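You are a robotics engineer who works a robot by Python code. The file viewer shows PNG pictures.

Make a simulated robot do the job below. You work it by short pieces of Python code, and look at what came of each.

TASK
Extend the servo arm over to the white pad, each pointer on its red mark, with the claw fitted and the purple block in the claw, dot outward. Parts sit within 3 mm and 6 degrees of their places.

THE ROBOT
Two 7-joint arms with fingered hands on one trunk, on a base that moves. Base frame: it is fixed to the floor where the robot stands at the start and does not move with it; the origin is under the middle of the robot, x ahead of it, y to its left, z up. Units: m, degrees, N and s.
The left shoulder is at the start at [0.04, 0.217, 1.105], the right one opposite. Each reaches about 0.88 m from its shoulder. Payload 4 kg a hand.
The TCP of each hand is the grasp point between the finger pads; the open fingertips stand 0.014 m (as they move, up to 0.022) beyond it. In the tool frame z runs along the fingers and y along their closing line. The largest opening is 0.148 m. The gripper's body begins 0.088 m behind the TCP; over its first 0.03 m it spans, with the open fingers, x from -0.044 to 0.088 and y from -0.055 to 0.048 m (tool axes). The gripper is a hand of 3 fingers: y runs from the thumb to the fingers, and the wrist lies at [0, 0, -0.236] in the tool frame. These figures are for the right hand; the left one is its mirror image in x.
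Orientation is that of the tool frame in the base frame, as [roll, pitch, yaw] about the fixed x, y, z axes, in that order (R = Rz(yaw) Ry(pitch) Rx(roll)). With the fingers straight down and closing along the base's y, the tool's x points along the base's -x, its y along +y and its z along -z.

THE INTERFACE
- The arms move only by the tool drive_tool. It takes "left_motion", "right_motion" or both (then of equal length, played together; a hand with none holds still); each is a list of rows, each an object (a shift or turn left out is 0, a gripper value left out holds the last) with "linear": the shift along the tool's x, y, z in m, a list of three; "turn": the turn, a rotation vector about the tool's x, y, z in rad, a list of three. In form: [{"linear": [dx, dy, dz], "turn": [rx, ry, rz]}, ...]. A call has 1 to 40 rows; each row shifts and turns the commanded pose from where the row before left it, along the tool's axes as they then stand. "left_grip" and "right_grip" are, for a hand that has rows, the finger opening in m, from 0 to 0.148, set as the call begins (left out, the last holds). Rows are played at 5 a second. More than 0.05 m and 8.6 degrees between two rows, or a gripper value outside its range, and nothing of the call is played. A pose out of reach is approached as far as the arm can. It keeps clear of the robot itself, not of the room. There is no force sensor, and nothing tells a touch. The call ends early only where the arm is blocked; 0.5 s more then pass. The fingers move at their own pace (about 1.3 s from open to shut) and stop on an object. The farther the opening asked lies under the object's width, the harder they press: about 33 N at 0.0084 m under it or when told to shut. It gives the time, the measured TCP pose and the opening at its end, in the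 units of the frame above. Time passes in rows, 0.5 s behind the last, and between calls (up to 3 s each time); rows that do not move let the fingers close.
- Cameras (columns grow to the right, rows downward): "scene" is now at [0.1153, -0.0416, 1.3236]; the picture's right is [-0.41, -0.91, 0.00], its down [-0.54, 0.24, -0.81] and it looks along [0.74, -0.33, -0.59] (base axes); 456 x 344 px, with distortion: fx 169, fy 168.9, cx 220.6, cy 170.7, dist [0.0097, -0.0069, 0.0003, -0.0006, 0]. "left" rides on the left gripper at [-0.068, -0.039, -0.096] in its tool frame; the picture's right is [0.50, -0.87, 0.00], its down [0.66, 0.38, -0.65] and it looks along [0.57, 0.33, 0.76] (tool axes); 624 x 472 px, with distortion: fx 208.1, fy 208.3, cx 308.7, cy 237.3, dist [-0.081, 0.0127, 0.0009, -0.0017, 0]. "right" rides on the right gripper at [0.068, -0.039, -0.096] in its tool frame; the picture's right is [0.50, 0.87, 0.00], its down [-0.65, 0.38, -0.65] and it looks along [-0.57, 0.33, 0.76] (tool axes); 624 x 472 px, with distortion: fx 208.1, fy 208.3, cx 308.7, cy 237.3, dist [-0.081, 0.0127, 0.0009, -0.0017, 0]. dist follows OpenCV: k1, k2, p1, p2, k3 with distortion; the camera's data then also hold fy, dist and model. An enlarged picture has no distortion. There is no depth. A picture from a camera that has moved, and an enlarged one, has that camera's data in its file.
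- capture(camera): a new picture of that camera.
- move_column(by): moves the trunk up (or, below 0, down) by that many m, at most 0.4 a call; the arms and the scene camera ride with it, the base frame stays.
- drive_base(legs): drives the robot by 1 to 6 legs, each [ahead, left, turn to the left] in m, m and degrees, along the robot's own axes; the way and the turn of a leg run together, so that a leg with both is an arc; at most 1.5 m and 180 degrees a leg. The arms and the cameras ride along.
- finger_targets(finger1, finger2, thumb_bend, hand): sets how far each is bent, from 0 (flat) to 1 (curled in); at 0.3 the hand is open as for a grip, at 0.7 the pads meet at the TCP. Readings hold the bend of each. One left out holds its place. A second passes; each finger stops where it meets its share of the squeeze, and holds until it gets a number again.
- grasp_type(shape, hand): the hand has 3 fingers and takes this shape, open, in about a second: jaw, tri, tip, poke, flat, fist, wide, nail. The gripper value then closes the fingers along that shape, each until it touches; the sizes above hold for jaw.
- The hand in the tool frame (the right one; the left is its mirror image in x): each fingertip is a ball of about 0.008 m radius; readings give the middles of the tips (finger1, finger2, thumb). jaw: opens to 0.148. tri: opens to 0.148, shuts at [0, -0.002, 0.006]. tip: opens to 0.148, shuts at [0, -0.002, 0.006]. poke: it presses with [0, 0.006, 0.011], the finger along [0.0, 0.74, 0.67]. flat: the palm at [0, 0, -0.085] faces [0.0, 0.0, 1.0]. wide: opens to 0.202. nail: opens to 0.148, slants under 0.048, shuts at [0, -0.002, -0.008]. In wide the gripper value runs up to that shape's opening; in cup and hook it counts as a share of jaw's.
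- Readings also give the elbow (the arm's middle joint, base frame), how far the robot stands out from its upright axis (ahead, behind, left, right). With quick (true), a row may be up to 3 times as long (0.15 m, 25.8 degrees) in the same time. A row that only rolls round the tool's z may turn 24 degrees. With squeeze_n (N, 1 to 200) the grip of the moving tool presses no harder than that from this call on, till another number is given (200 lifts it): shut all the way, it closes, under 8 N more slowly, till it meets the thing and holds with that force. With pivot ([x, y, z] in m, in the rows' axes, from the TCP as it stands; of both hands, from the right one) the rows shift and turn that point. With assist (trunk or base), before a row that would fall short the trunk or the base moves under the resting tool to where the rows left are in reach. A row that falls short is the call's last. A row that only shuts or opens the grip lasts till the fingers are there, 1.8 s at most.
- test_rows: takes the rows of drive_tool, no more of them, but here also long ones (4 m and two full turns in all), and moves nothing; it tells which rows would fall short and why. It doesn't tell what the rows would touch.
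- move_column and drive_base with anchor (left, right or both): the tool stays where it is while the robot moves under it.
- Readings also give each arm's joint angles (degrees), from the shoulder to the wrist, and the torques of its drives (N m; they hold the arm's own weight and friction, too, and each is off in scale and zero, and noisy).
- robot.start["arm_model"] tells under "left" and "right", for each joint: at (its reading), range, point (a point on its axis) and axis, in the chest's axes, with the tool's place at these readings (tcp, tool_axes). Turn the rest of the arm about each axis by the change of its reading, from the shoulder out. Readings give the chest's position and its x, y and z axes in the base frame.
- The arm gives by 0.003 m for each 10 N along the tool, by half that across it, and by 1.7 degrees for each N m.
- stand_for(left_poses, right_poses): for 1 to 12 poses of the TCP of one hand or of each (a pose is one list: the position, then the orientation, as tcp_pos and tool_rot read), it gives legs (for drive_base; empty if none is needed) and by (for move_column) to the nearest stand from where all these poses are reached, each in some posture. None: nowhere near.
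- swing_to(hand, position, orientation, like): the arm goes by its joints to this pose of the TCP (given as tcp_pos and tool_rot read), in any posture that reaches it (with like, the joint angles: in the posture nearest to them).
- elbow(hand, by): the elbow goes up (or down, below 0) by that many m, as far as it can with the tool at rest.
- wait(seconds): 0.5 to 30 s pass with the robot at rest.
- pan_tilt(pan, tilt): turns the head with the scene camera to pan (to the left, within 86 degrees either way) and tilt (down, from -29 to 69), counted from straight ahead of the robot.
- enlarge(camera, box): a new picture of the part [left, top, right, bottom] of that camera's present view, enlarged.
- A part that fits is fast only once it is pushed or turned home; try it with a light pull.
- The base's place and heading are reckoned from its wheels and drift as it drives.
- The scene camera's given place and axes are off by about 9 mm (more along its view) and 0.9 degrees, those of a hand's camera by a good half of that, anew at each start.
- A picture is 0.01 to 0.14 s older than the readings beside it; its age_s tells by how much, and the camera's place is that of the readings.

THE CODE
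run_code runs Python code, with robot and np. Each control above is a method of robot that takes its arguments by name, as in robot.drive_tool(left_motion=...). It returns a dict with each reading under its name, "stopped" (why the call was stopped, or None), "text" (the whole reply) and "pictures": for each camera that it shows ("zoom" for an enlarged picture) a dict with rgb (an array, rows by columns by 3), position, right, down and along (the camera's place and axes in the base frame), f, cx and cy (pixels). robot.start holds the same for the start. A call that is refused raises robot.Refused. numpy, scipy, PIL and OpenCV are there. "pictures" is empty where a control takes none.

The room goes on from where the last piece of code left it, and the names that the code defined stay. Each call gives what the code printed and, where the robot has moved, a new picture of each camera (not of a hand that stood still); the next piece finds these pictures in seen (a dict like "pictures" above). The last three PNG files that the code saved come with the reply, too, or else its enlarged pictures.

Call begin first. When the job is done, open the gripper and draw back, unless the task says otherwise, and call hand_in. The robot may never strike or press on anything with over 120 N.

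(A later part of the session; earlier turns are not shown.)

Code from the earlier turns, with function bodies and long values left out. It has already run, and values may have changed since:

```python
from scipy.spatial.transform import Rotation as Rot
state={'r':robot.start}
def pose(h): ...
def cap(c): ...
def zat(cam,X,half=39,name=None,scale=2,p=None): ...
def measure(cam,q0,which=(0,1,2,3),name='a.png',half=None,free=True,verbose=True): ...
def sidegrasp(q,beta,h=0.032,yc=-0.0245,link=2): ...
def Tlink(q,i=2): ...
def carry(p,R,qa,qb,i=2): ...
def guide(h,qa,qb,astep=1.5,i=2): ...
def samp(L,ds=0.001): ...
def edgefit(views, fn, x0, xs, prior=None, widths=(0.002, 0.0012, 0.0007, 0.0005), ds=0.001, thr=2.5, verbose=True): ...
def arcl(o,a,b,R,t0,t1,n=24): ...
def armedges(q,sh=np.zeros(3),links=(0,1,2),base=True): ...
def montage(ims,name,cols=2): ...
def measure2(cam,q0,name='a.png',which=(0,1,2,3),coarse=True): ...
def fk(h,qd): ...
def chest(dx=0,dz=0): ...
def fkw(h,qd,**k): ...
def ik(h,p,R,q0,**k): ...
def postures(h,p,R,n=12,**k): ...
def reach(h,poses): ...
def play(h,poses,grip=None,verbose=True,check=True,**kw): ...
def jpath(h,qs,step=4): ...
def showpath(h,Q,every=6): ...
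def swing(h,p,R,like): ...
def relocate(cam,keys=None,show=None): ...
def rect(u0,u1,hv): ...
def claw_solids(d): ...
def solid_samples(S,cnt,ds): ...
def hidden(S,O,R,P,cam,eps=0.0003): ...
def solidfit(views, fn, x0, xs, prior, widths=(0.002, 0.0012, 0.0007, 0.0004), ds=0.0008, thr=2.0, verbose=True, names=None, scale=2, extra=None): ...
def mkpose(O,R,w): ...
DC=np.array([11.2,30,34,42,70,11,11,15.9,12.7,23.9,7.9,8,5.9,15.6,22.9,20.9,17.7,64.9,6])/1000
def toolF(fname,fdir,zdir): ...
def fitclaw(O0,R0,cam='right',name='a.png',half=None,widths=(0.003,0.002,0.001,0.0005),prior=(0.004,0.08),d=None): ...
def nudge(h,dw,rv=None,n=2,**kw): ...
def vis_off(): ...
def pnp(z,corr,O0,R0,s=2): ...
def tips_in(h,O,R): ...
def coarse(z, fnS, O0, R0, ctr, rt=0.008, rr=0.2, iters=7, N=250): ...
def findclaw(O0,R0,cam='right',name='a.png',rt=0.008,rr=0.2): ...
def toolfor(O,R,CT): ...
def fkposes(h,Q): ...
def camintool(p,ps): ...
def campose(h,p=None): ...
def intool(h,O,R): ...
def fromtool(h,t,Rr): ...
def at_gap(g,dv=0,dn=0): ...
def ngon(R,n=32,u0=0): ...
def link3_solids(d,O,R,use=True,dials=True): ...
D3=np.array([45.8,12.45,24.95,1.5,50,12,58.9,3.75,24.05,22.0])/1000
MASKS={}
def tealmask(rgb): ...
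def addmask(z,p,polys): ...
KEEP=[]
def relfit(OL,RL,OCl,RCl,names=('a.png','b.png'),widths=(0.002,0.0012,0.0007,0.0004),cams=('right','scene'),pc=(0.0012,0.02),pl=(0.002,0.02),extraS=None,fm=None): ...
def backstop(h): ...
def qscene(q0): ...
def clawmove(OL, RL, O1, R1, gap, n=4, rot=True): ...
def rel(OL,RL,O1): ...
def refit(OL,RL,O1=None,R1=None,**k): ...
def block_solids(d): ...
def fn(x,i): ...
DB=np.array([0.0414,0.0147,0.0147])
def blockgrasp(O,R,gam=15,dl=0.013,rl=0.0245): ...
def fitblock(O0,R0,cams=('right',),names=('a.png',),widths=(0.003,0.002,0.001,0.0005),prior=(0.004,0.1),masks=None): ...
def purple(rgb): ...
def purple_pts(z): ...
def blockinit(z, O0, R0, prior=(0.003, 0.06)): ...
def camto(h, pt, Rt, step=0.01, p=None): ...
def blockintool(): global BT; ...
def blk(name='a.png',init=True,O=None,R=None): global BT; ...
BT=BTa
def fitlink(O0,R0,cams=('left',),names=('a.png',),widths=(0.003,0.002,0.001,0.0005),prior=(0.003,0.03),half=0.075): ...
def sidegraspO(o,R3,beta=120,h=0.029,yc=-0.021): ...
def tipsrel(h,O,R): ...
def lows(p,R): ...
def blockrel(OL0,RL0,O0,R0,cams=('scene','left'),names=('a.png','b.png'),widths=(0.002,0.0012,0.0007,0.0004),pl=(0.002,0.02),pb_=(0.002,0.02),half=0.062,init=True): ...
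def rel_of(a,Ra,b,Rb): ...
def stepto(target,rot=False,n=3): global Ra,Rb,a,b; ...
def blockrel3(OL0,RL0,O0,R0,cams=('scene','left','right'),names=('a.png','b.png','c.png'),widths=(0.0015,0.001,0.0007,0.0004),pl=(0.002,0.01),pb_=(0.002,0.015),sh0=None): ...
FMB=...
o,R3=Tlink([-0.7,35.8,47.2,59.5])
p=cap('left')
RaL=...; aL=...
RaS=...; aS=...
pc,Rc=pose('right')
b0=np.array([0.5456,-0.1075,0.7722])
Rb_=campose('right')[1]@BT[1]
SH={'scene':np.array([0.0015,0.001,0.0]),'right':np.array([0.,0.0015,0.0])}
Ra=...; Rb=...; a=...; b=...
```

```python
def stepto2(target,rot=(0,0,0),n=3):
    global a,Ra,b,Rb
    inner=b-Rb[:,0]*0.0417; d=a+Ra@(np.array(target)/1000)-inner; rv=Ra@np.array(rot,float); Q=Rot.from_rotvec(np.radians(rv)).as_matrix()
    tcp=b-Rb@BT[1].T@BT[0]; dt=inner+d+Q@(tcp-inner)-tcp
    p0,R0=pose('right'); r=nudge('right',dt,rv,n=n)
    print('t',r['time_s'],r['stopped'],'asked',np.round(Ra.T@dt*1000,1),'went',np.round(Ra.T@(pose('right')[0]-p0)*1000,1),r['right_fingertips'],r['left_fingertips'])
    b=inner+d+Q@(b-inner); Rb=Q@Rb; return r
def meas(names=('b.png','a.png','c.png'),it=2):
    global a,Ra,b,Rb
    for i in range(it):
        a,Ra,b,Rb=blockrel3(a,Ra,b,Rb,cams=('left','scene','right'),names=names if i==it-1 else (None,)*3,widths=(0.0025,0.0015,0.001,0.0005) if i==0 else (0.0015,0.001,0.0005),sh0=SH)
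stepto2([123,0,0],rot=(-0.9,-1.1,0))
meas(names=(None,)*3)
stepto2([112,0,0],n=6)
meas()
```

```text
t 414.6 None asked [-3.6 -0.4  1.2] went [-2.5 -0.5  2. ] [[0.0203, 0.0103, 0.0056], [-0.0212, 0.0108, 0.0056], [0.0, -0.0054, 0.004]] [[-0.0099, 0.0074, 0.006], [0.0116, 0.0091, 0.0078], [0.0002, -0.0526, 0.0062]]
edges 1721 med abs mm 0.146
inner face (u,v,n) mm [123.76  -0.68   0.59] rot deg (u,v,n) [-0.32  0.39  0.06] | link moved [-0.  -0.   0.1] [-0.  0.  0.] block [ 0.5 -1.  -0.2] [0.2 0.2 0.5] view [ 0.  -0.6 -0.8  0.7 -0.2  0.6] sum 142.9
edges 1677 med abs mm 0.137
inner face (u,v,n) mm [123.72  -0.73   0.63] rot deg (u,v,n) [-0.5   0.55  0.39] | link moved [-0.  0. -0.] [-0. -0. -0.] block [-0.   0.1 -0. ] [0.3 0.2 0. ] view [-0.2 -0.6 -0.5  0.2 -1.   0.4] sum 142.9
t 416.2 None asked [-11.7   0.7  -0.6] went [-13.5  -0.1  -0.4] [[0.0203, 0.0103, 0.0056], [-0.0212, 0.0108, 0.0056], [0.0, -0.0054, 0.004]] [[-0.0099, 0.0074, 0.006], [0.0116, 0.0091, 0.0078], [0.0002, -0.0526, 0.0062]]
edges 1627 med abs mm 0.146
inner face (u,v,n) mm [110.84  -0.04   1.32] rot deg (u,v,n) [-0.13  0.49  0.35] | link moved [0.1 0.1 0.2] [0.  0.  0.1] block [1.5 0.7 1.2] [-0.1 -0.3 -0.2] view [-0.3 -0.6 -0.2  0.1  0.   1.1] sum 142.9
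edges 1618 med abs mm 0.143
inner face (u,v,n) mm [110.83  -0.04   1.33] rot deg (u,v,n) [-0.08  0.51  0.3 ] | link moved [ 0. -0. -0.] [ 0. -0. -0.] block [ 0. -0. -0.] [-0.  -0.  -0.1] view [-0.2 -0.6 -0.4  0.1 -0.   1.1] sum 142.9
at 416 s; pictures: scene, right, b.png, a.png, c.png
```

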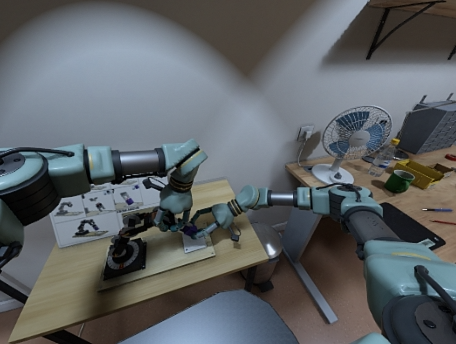

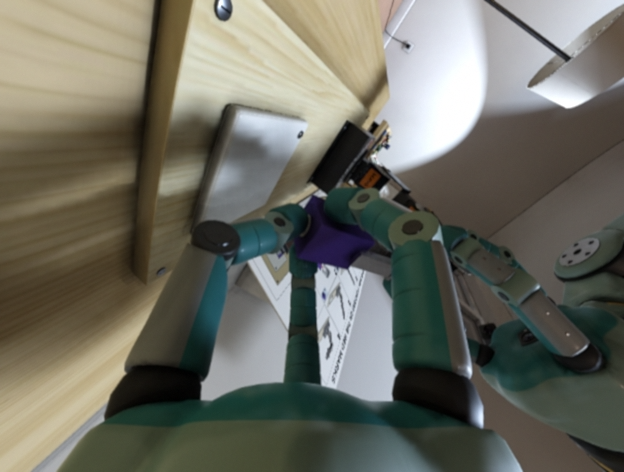

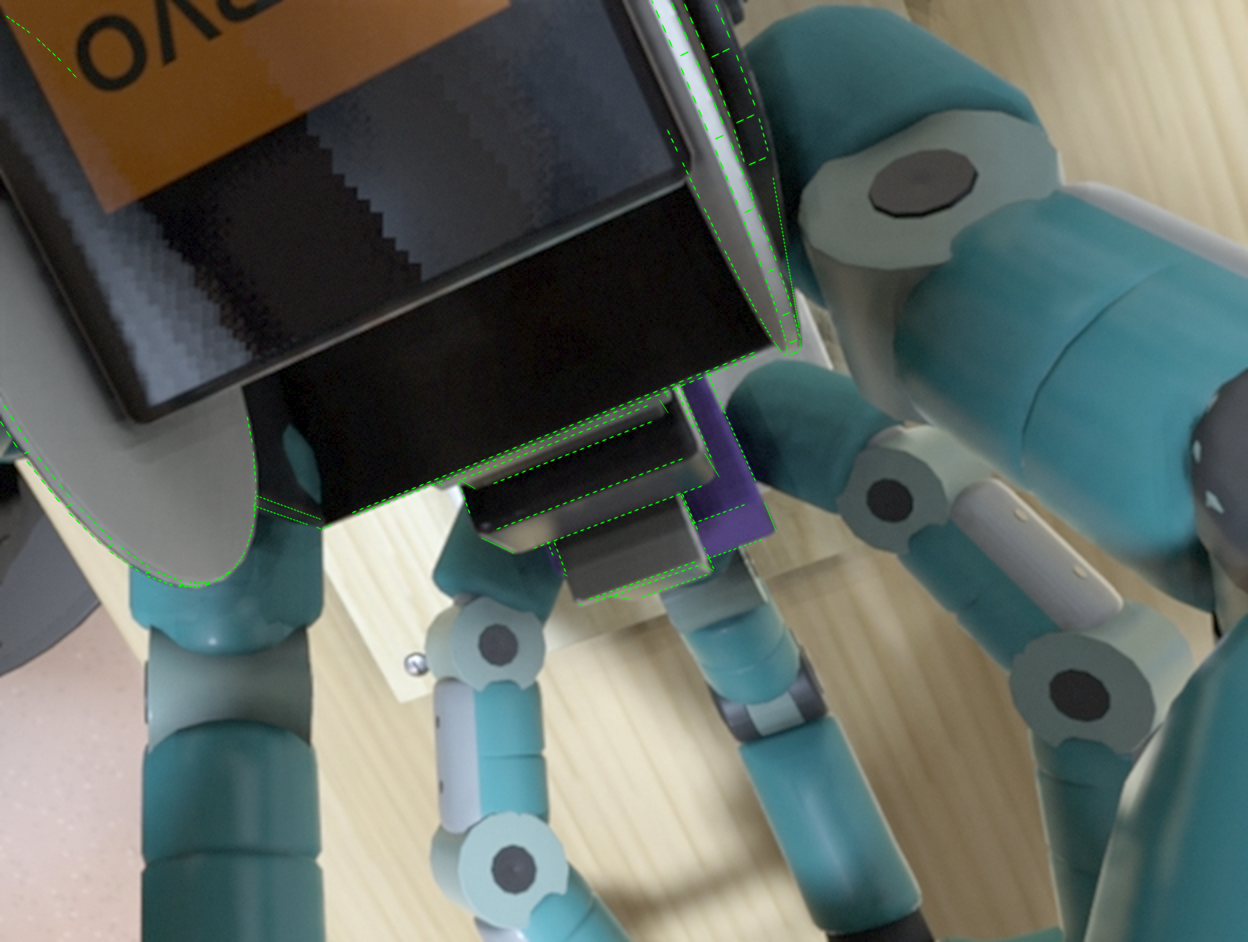

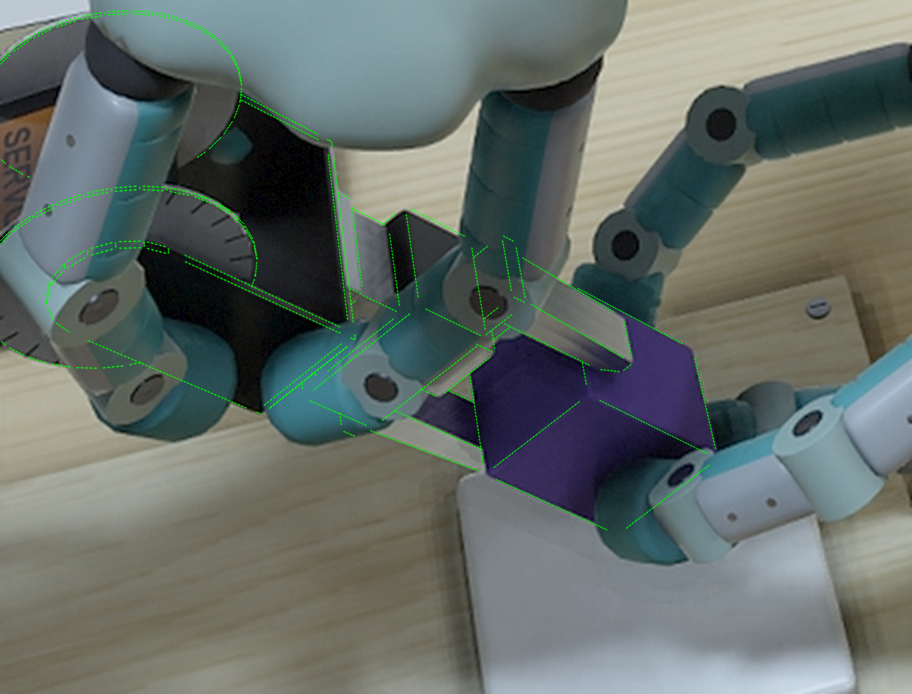

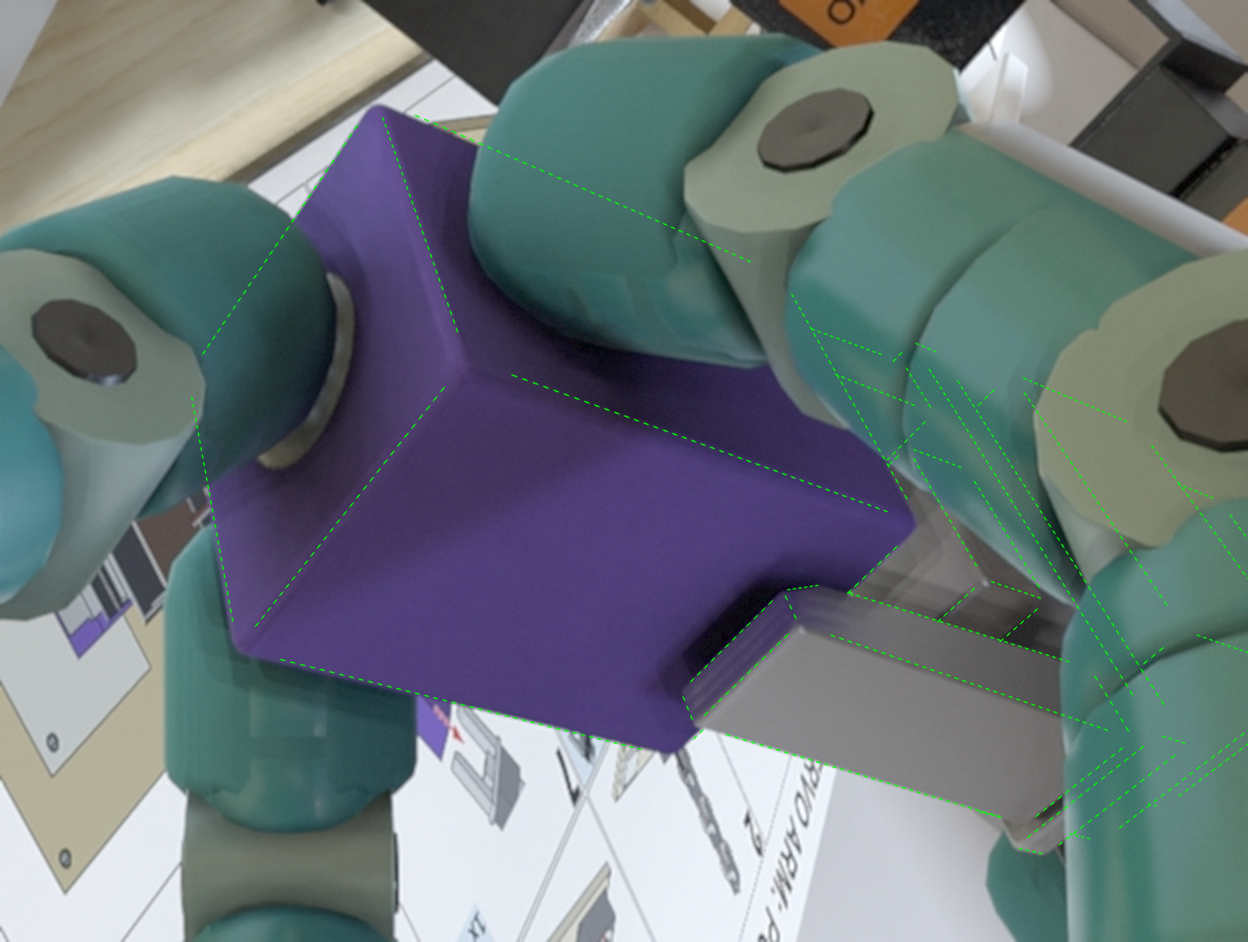

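```python
def tq(): print('tq R',state['r']['right_joint torques'],'L',state['r']['left_joint torques'])
tq()
stepto2([99.5,0,0],n=6); tq()
meas()
```

```text
tq R [15.27, 3.33, 7.34, 1.96, 0.35, -0.01, 0.02] L [19.17, 1.56, 10.49, -1.73, -1.23, 0.33, -0.31]
t 417.7 None asked [-11.3   0.   -1.3] went [-12.2   0.4  -0.9] [[0.0203, 0.0103, 0.0056], [-0.0212, 0.0108, 0.0056], [0.0, -0.0054, 0.004]] [[-0.0099, 0.0074, 0.006], [0.0116, 0.0091, 0.0078], [0.0002, -0.0526, 0.0062]]
tq R [14.88, 3.4, 7.49, 1.19, 0.38, 0.09, 0.01] L [19.1, 1.04, 10.16, -1.67, -1.15, 0.34, -0.32]
edges 1717 med abs mm 0.139
inner face (u,v,n) mm [98.29  0.05 -0.26] rot deg (u,v,n) [0.23 0.66 0.27] | link moved [ 0.2  0.6 -0.3] [ 0.4 -0.   0.1] block [0.  1.5 0.5] [ 0.4 -0.1 -0.2] view [-0.8 -0.4  0.3 -0.4 -0.7 -0.2] sum 143.4
edges 1726 med abs mm 0.143
inner face (u,v,n) mm [98.33  0.03 -0.24] rot deg (u,v,n) [0.35 0.68 0.37] | link moved [-0.   0.   0.1] [-0.   0.   0.1] block [0.  0.  0.1] [ 0.1 -0.  -0. ] view [-0.9 -0.4  0.3 -0.4 -0.7 -0.3] sum 143.4
at 418 s; pictures: scene, right, b.png, a.png, c.png
```

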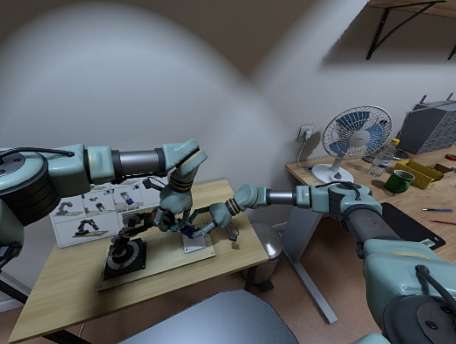

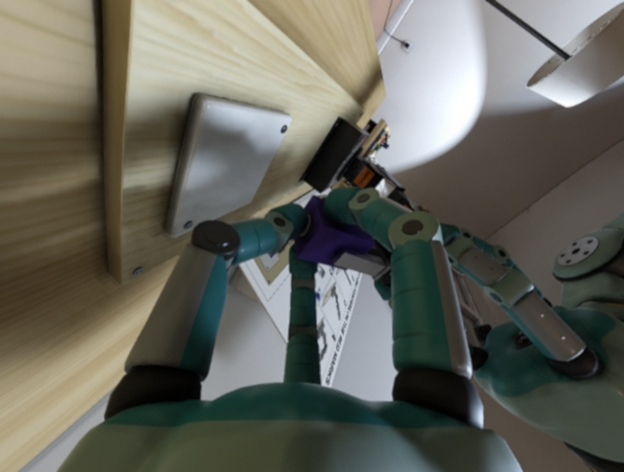

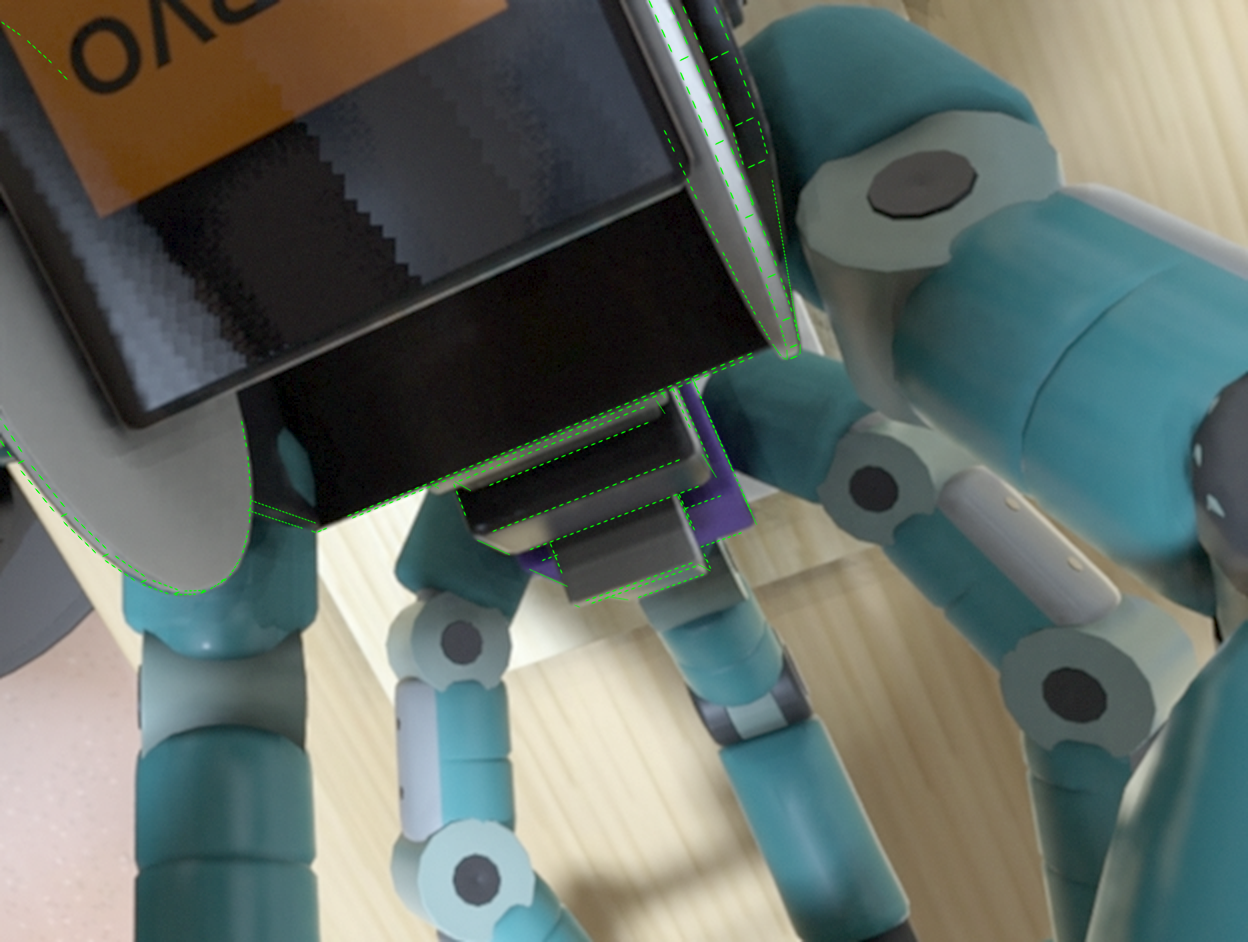

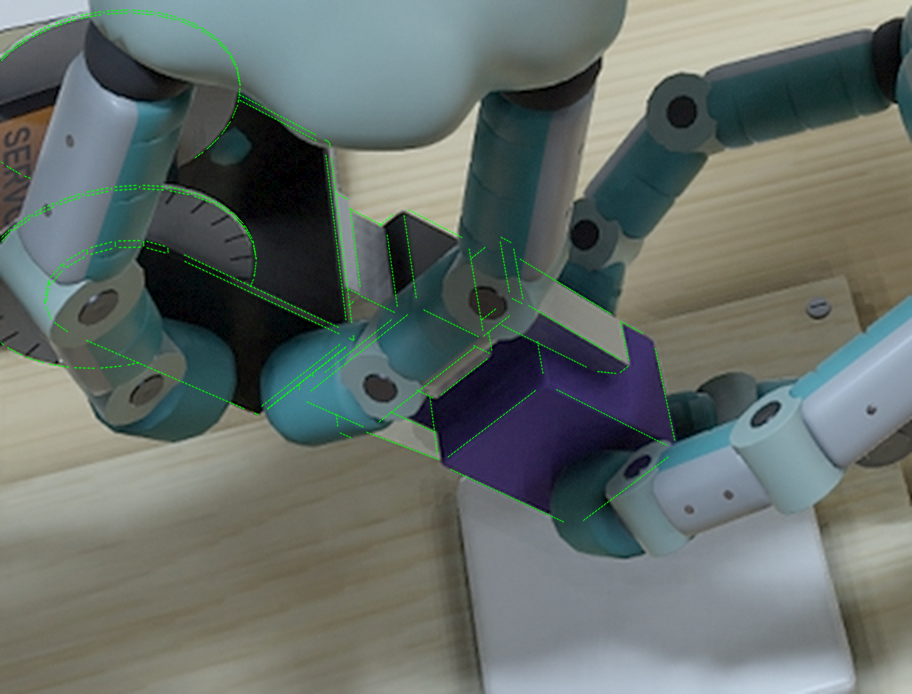

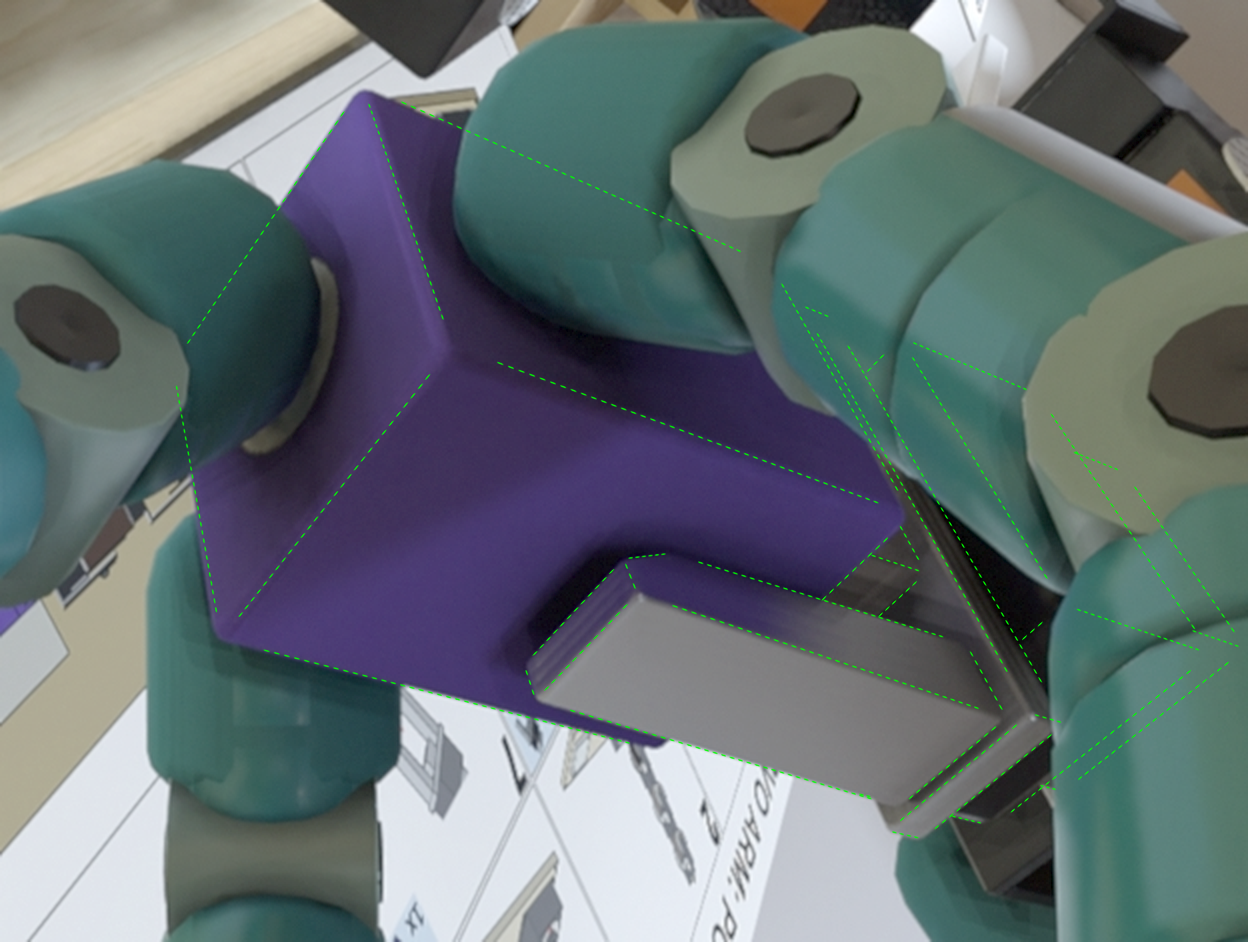

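```python
stepto2([91,0,0],n=6); tq()
b=b+Ra[:,0]*0.001
meas()
```

```text
t 419.2 None asked [-7.3 -0.   0.2] went [-6.8  2.5 -0.6] [[0.0203, 0.0103, 0.0056], [-0.0212, 0.0108, 0.0056], [0.0, -0.0054, 0.004]] [[-0.0099, 0.0074, 0.006], [0.0116, 0.0091, 0.0078], [0.0002, -0.0526, 0.0062]]
tq R [16.01, 2.53, 8.01, 2.43, 0.57, -0.15, 0.06] L [18.65, 0.74, 10.48, -1.25, -0.8, 0.32, -0.26]
Traceback (most recent call last):
  File "code121", line 11, in meas
    a,Ra,b,Rb=blockrel3(a,Ra,b,Rb,cams=('left','scene','right'),names=names if i==it-1 else (None,)*3,widths=(0.0025,0.0015,0.001,0.0005) if i==0 else (0.0015,0.001,0.0005),sh0=SH)
              ~~~~~~~~~^^^^^^^^^^^^^^^^^^^^^^^^^^^^^^^^^^^^^^^^^^^^^^^^^^^^^^^^^^^^^^^^^^^^^^^^^^^^^^^^^^^^^^^^^^^^^^^^^^^^^^^^^^^^^^^^^^^^^^^^^^^^^^^^^^^^^^^^^^^^^^^^^^^^^^^^^^^^^
  File "code118", line 18, in blockrel3
    x=solidfit(V,fn,np.zeros(12+3*nv),np.r_[[.001]*3,[.01]*3,[.001]*3,[.01]*3,[.001]*3*nv],np.r_[[pl[0]]*3,[pl[1]]*3,[pb_[0]]*3,[pb_[1]]*3,[.002]*3*nv],widths=widths,names=list(names),ds=0.001)
  File "code52", line 33, in solidfit
    G=[cv2.GaussianBlur((255*(v['rgb']/255.)**0.55).astype(np.float32),(0,0),1.0) for v in views]; TM=[tealmask(v['rgb']) for v in views]
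                                                                                                       ~~~~~~~~^^^^^^^^^^
  File "code76", line 7, in tealmask
    return m|MASKS[id(rgb)] if id(rgb) in MASKS else m
           ~^~~~~~~~~~~~~~~
ValueError: operands could not be broadcast together with shapes (347,456) (471,624)
at 419 s; pictures: scene, right, 1209_zoom.png, 1211_zoom.png, 1213_zoom.png
```

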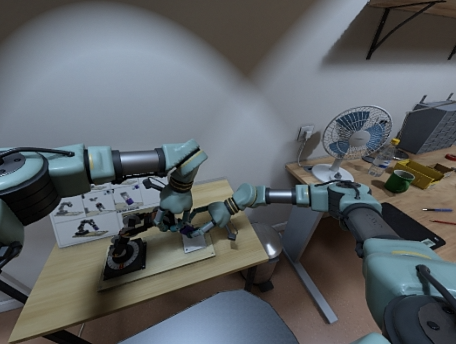

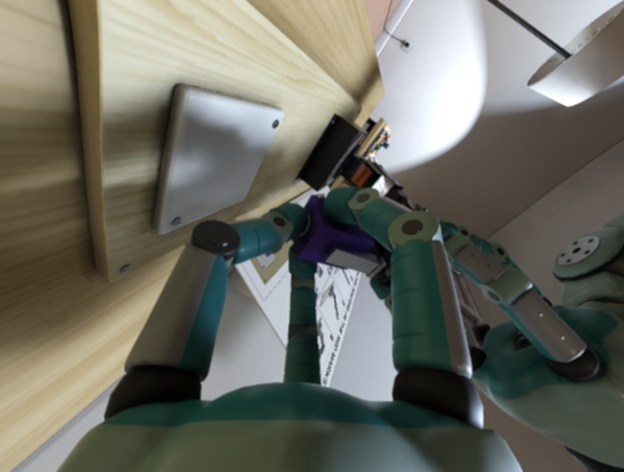

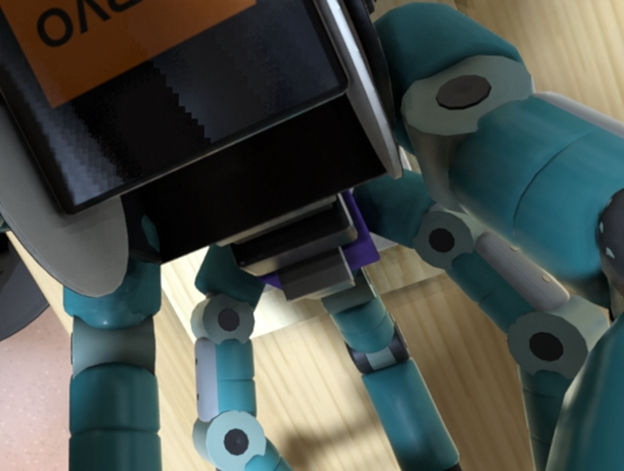

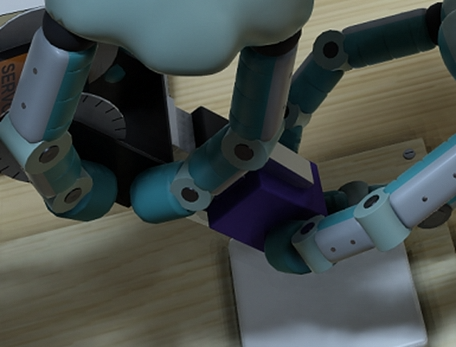

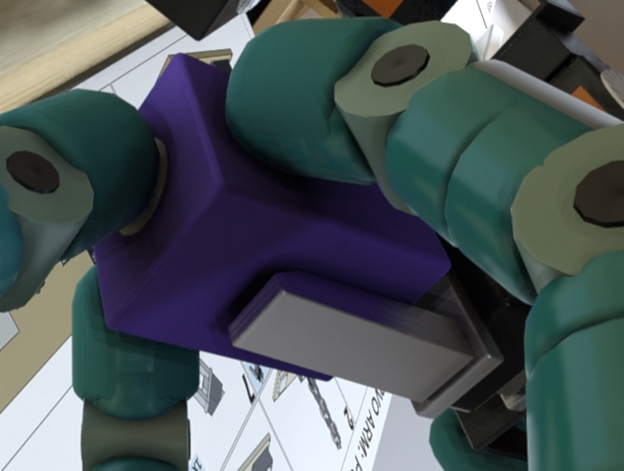

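```python
_b3=blockrel3
def blockrel3(*A,**K):
    MASKS.clear(); return _b3(*A,**K)
meas()
```

```text
edges 1678 med abs mm 0.137
inner face (u,v,n) mm [92.24  0.08  0.14] rot deg (u,v,n) [ 0.49  0.7  -0.57] | link moved [0.7 0.3 0.5] [ 0.3 -0.1  0. ] block [0.8 0.  0.3] [-0.6 -0.  -0.1] view [-1.5 -0.2 -0.5 -0.3 -1.6  0.2] sum 143.7
edges 1689 med abs mm 0.137
inner face (u,v,n) mm [92.41 -0.01  0.05] rot deg (u,v,n) [ 0.51  0.72 -0.58] | link moved [ 0.1 -0.  -0. ] [ 0. -0.  0.] block [ 0.  -0.2 -0.1] [ 0. -0.  0.] view [-1.4 -0.  -0.4 -0.3 -1.4  0.3] sum 143.7
at 419 s; pictures: b.png, a.png, c.png
```

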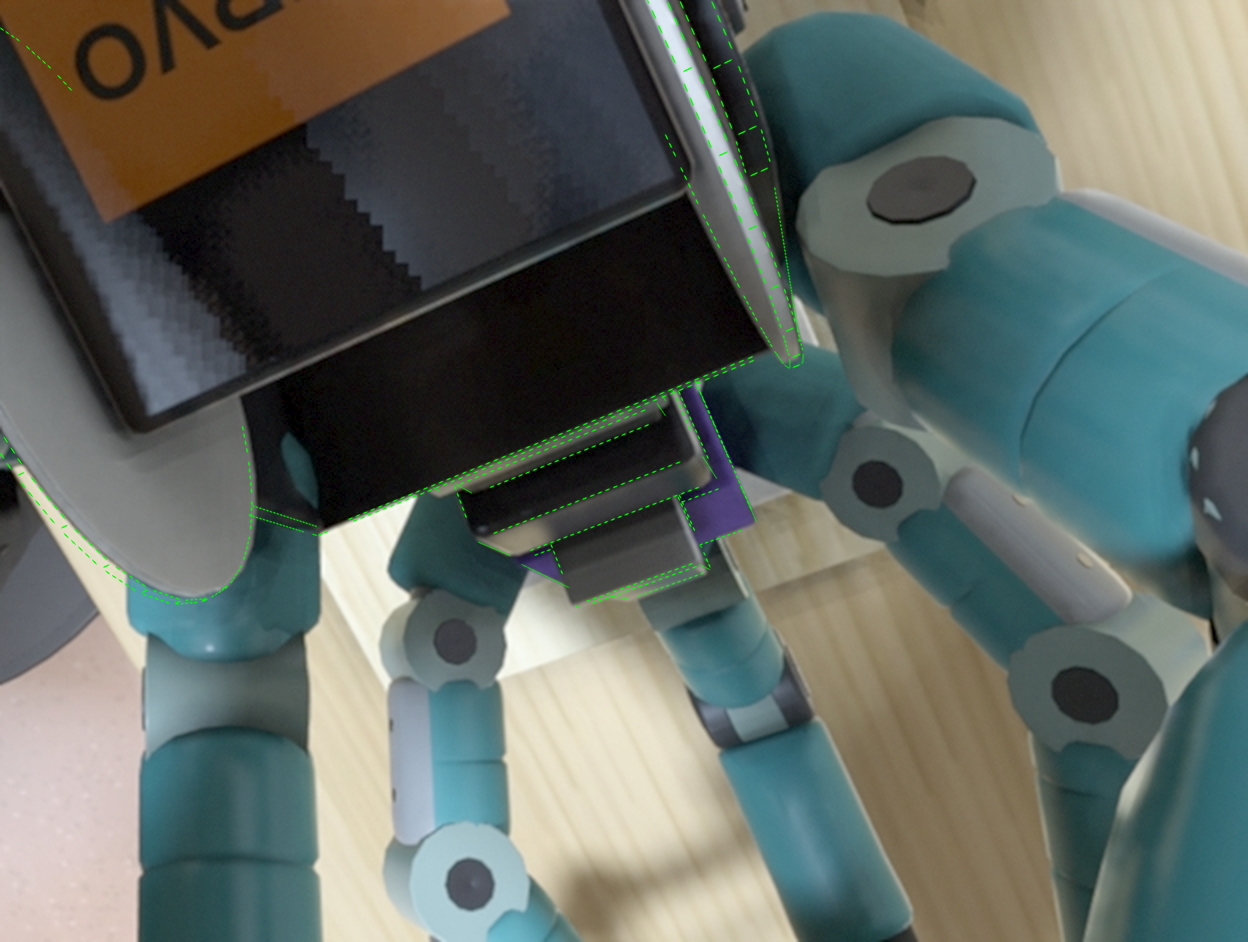

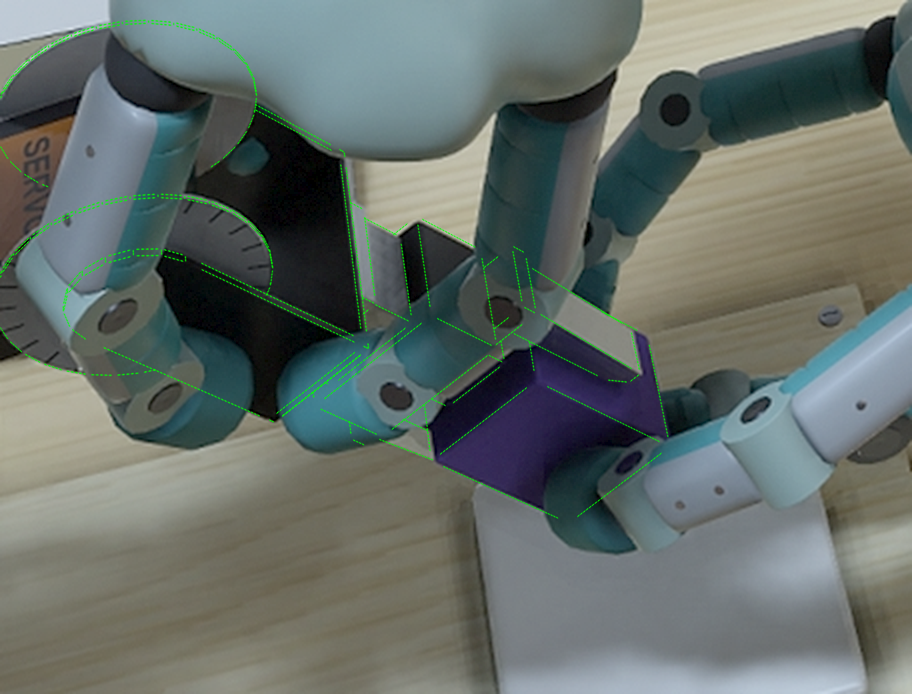

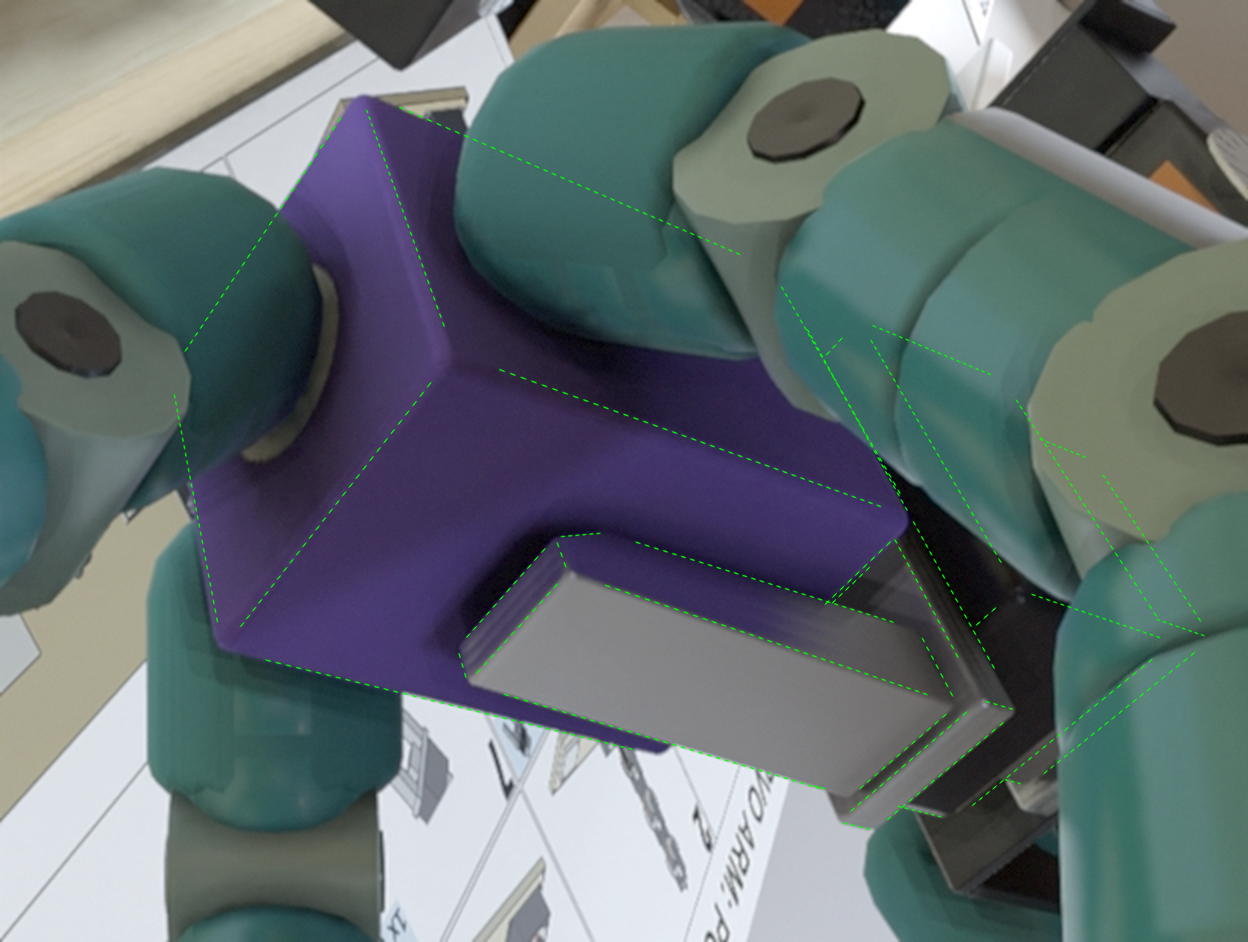

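```python
r=nudge('right',-Ra[:,0]*0.0025,n=4); print(r['stopped'],r['right_fingertips']); tq()
a=a-Ra[:,0]*0.001; b=b-Ra[:,0]*0.001
meas()
```

```text
None [[0.0209, 0.0126, 0.0061], [-0.0206, 0.0134, 0.007], [-0.0003, -0.0065, 0.0051]]
tq R [17.09, 1.4, 9.73, 3.55, 1.14, 0.33, -0.04] L [18.18, 1.37, 10.35, -1.52, -1.0, 0.05, -0.31]
edges 1699 med abs mm 0.13
inner face (u,v,n) mm [92.51 -0.01  0.09] rot deg (u,v,n) [ 0.72  0.81 -0.74] | link moved [-0.2 -2.7 -0.2] [-0.3  0.   0. ] block [-0.2 -2.9 -0.2] [-0.5  0.  -0.2] view [-0.9  1.9 -0.6  0.4  2.4 -0.8] sum 143.4
edges 1207 med abs mm 0.146
inner face (u,v,n) mm [93.32  0.31 -0.33] rot deg (u,v,n) [-0.67  0.95  0.07] | link moved [0.2 0.  0.5] [-0.3 -0.2 -0.2] block [-0.3 -0.  -0.5] [0.6 0.6 0.8] view [ 3.3  0.8 -4.9  0.   1.3 -0.1] sum 143.2
at 420 s; pictures: scene, b.png, a.png, c.png
```

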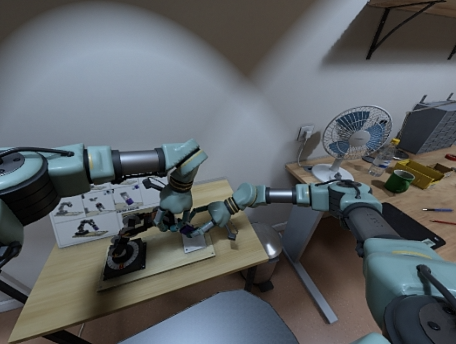

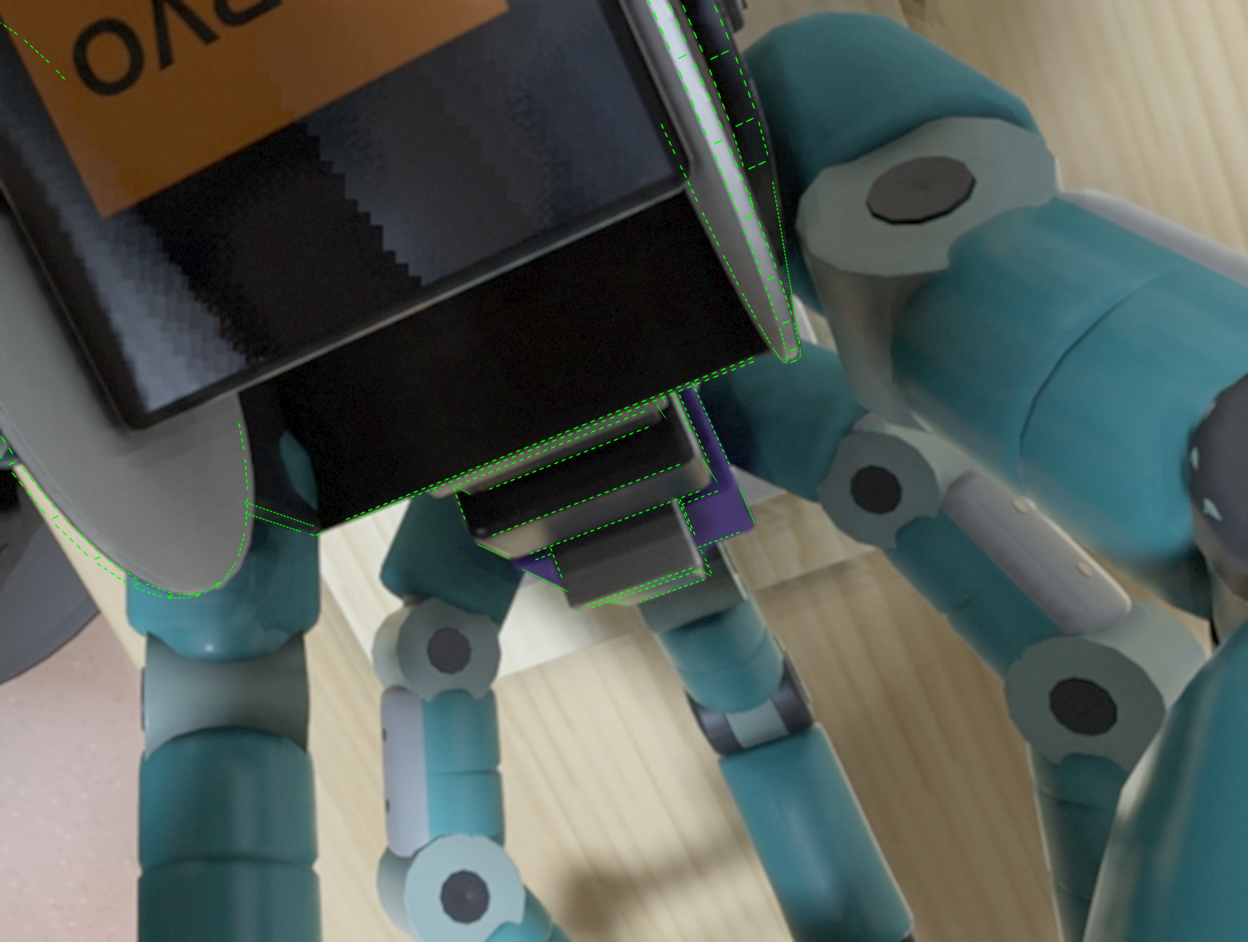

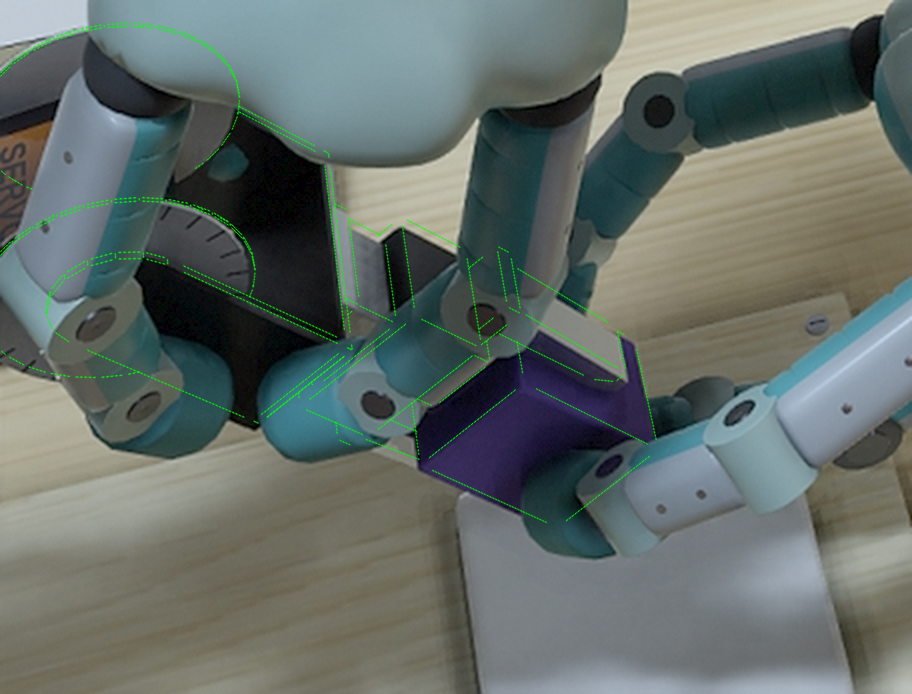

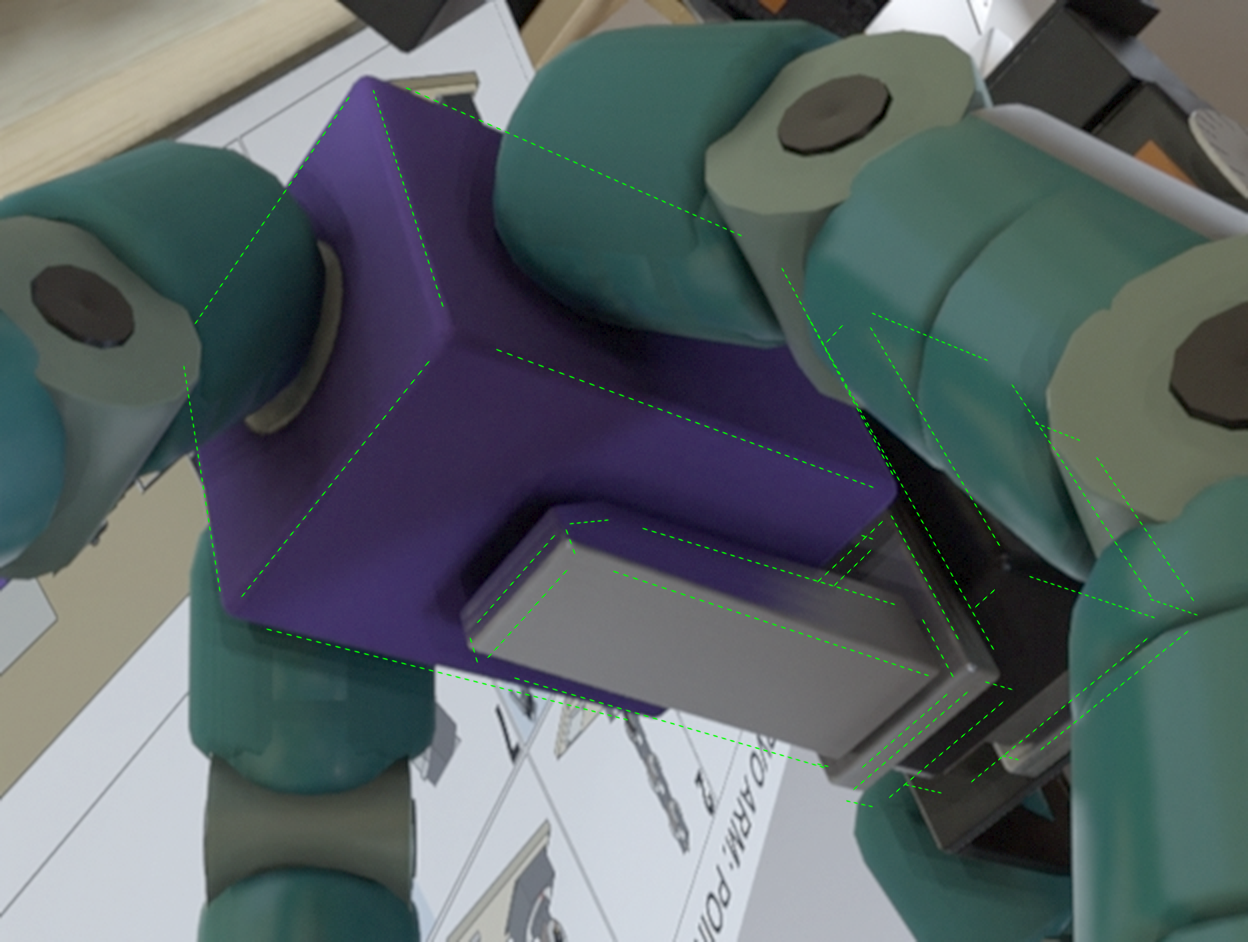

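```python
a=a+np.array([0,0.0027,-0.0003]); Ra=Rot.from_rotvec(np.radians([0.3,0.2,0.2])).as_matrix()@Ra; b=a+Ra[:,0]*(0.0923+0.0417); Rb=Ra.copy()
aref,Raref=a.copy(),Ra.copy()
def meas1(names=('b.png','a.png','c.png')):
    return blockrel3(a,Ra,b,Rb,cams=('left','scene','right'),names=names,widths=(0.003,0.0025,0.0015,0.001,0.0005),sh0=SH)
r=nudge('right',Ra[:,0]*0.003,n=3); print(r['stopped'],r['right_fingertips']); tq()
_=meas1((None,)*3)
r=nudge('right',Ra[:,0]*0.0035,n=4); print(r['stopped'],r['right_fingertips']); tq()
_=meas1()
```

```text
None [[0.021, 0.0125, 0.0065], [-0.0222, 0.0116, 0.0069], [-0.0003, -0.0065, 0.0051]]
tq R [13.78, 3.21, 6.95, 2.66, 0.35, 0.26, 0.03] L [17.83, 0.82, 10.12, -1.35, -1.11, -0.03, -0.3]
edges 1695 med abs mm 0.131
inner face (u,v,n) mm [92.41  0.    0.1 ] rot deg (u,v,n) [ 0.43  0.9  -0.49] | link moved [-0.5 -2.3 -0.7] [ 0.6 -0.1 -0.2] block [-0.7 -2.3 -0.8] [ 0.2  0.4 -1.1] view [-1.1  1.8 -0.3 -0.7  1.2 -0.2] sum 144.1
None [[0.0213, 0.01, 0.0077], [-0.0208, 0.0093, 0.0062], [-0.0003, -0.0065, 0.0051]]
tq R [13.16, 4.28, 6.7, 0.57, 0.01, -0.04, 0.0] L [18.32, 1.29, 10.16, -2.09, -1.17, 0.17, -0.32]
edges 1673 med abs mm 0.124
inner face (u,v,n) mm [92.59  0.03  0.  ] rot deg (u,v,n) [ 0.79  0.78 -0.98] | link moved [ 0.1 -0.7 -1.3] [ 0.7 -0.1 -0.1] block [-0.2 -0.8 -1.6] [-0.2  0.1 -1.2] view [-1.3  0.2 -0.4 -0.5 -0.4 -0.3] sum 144.2
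at 423 s; pictures: scene, right, b.png, a.png, c.png
```

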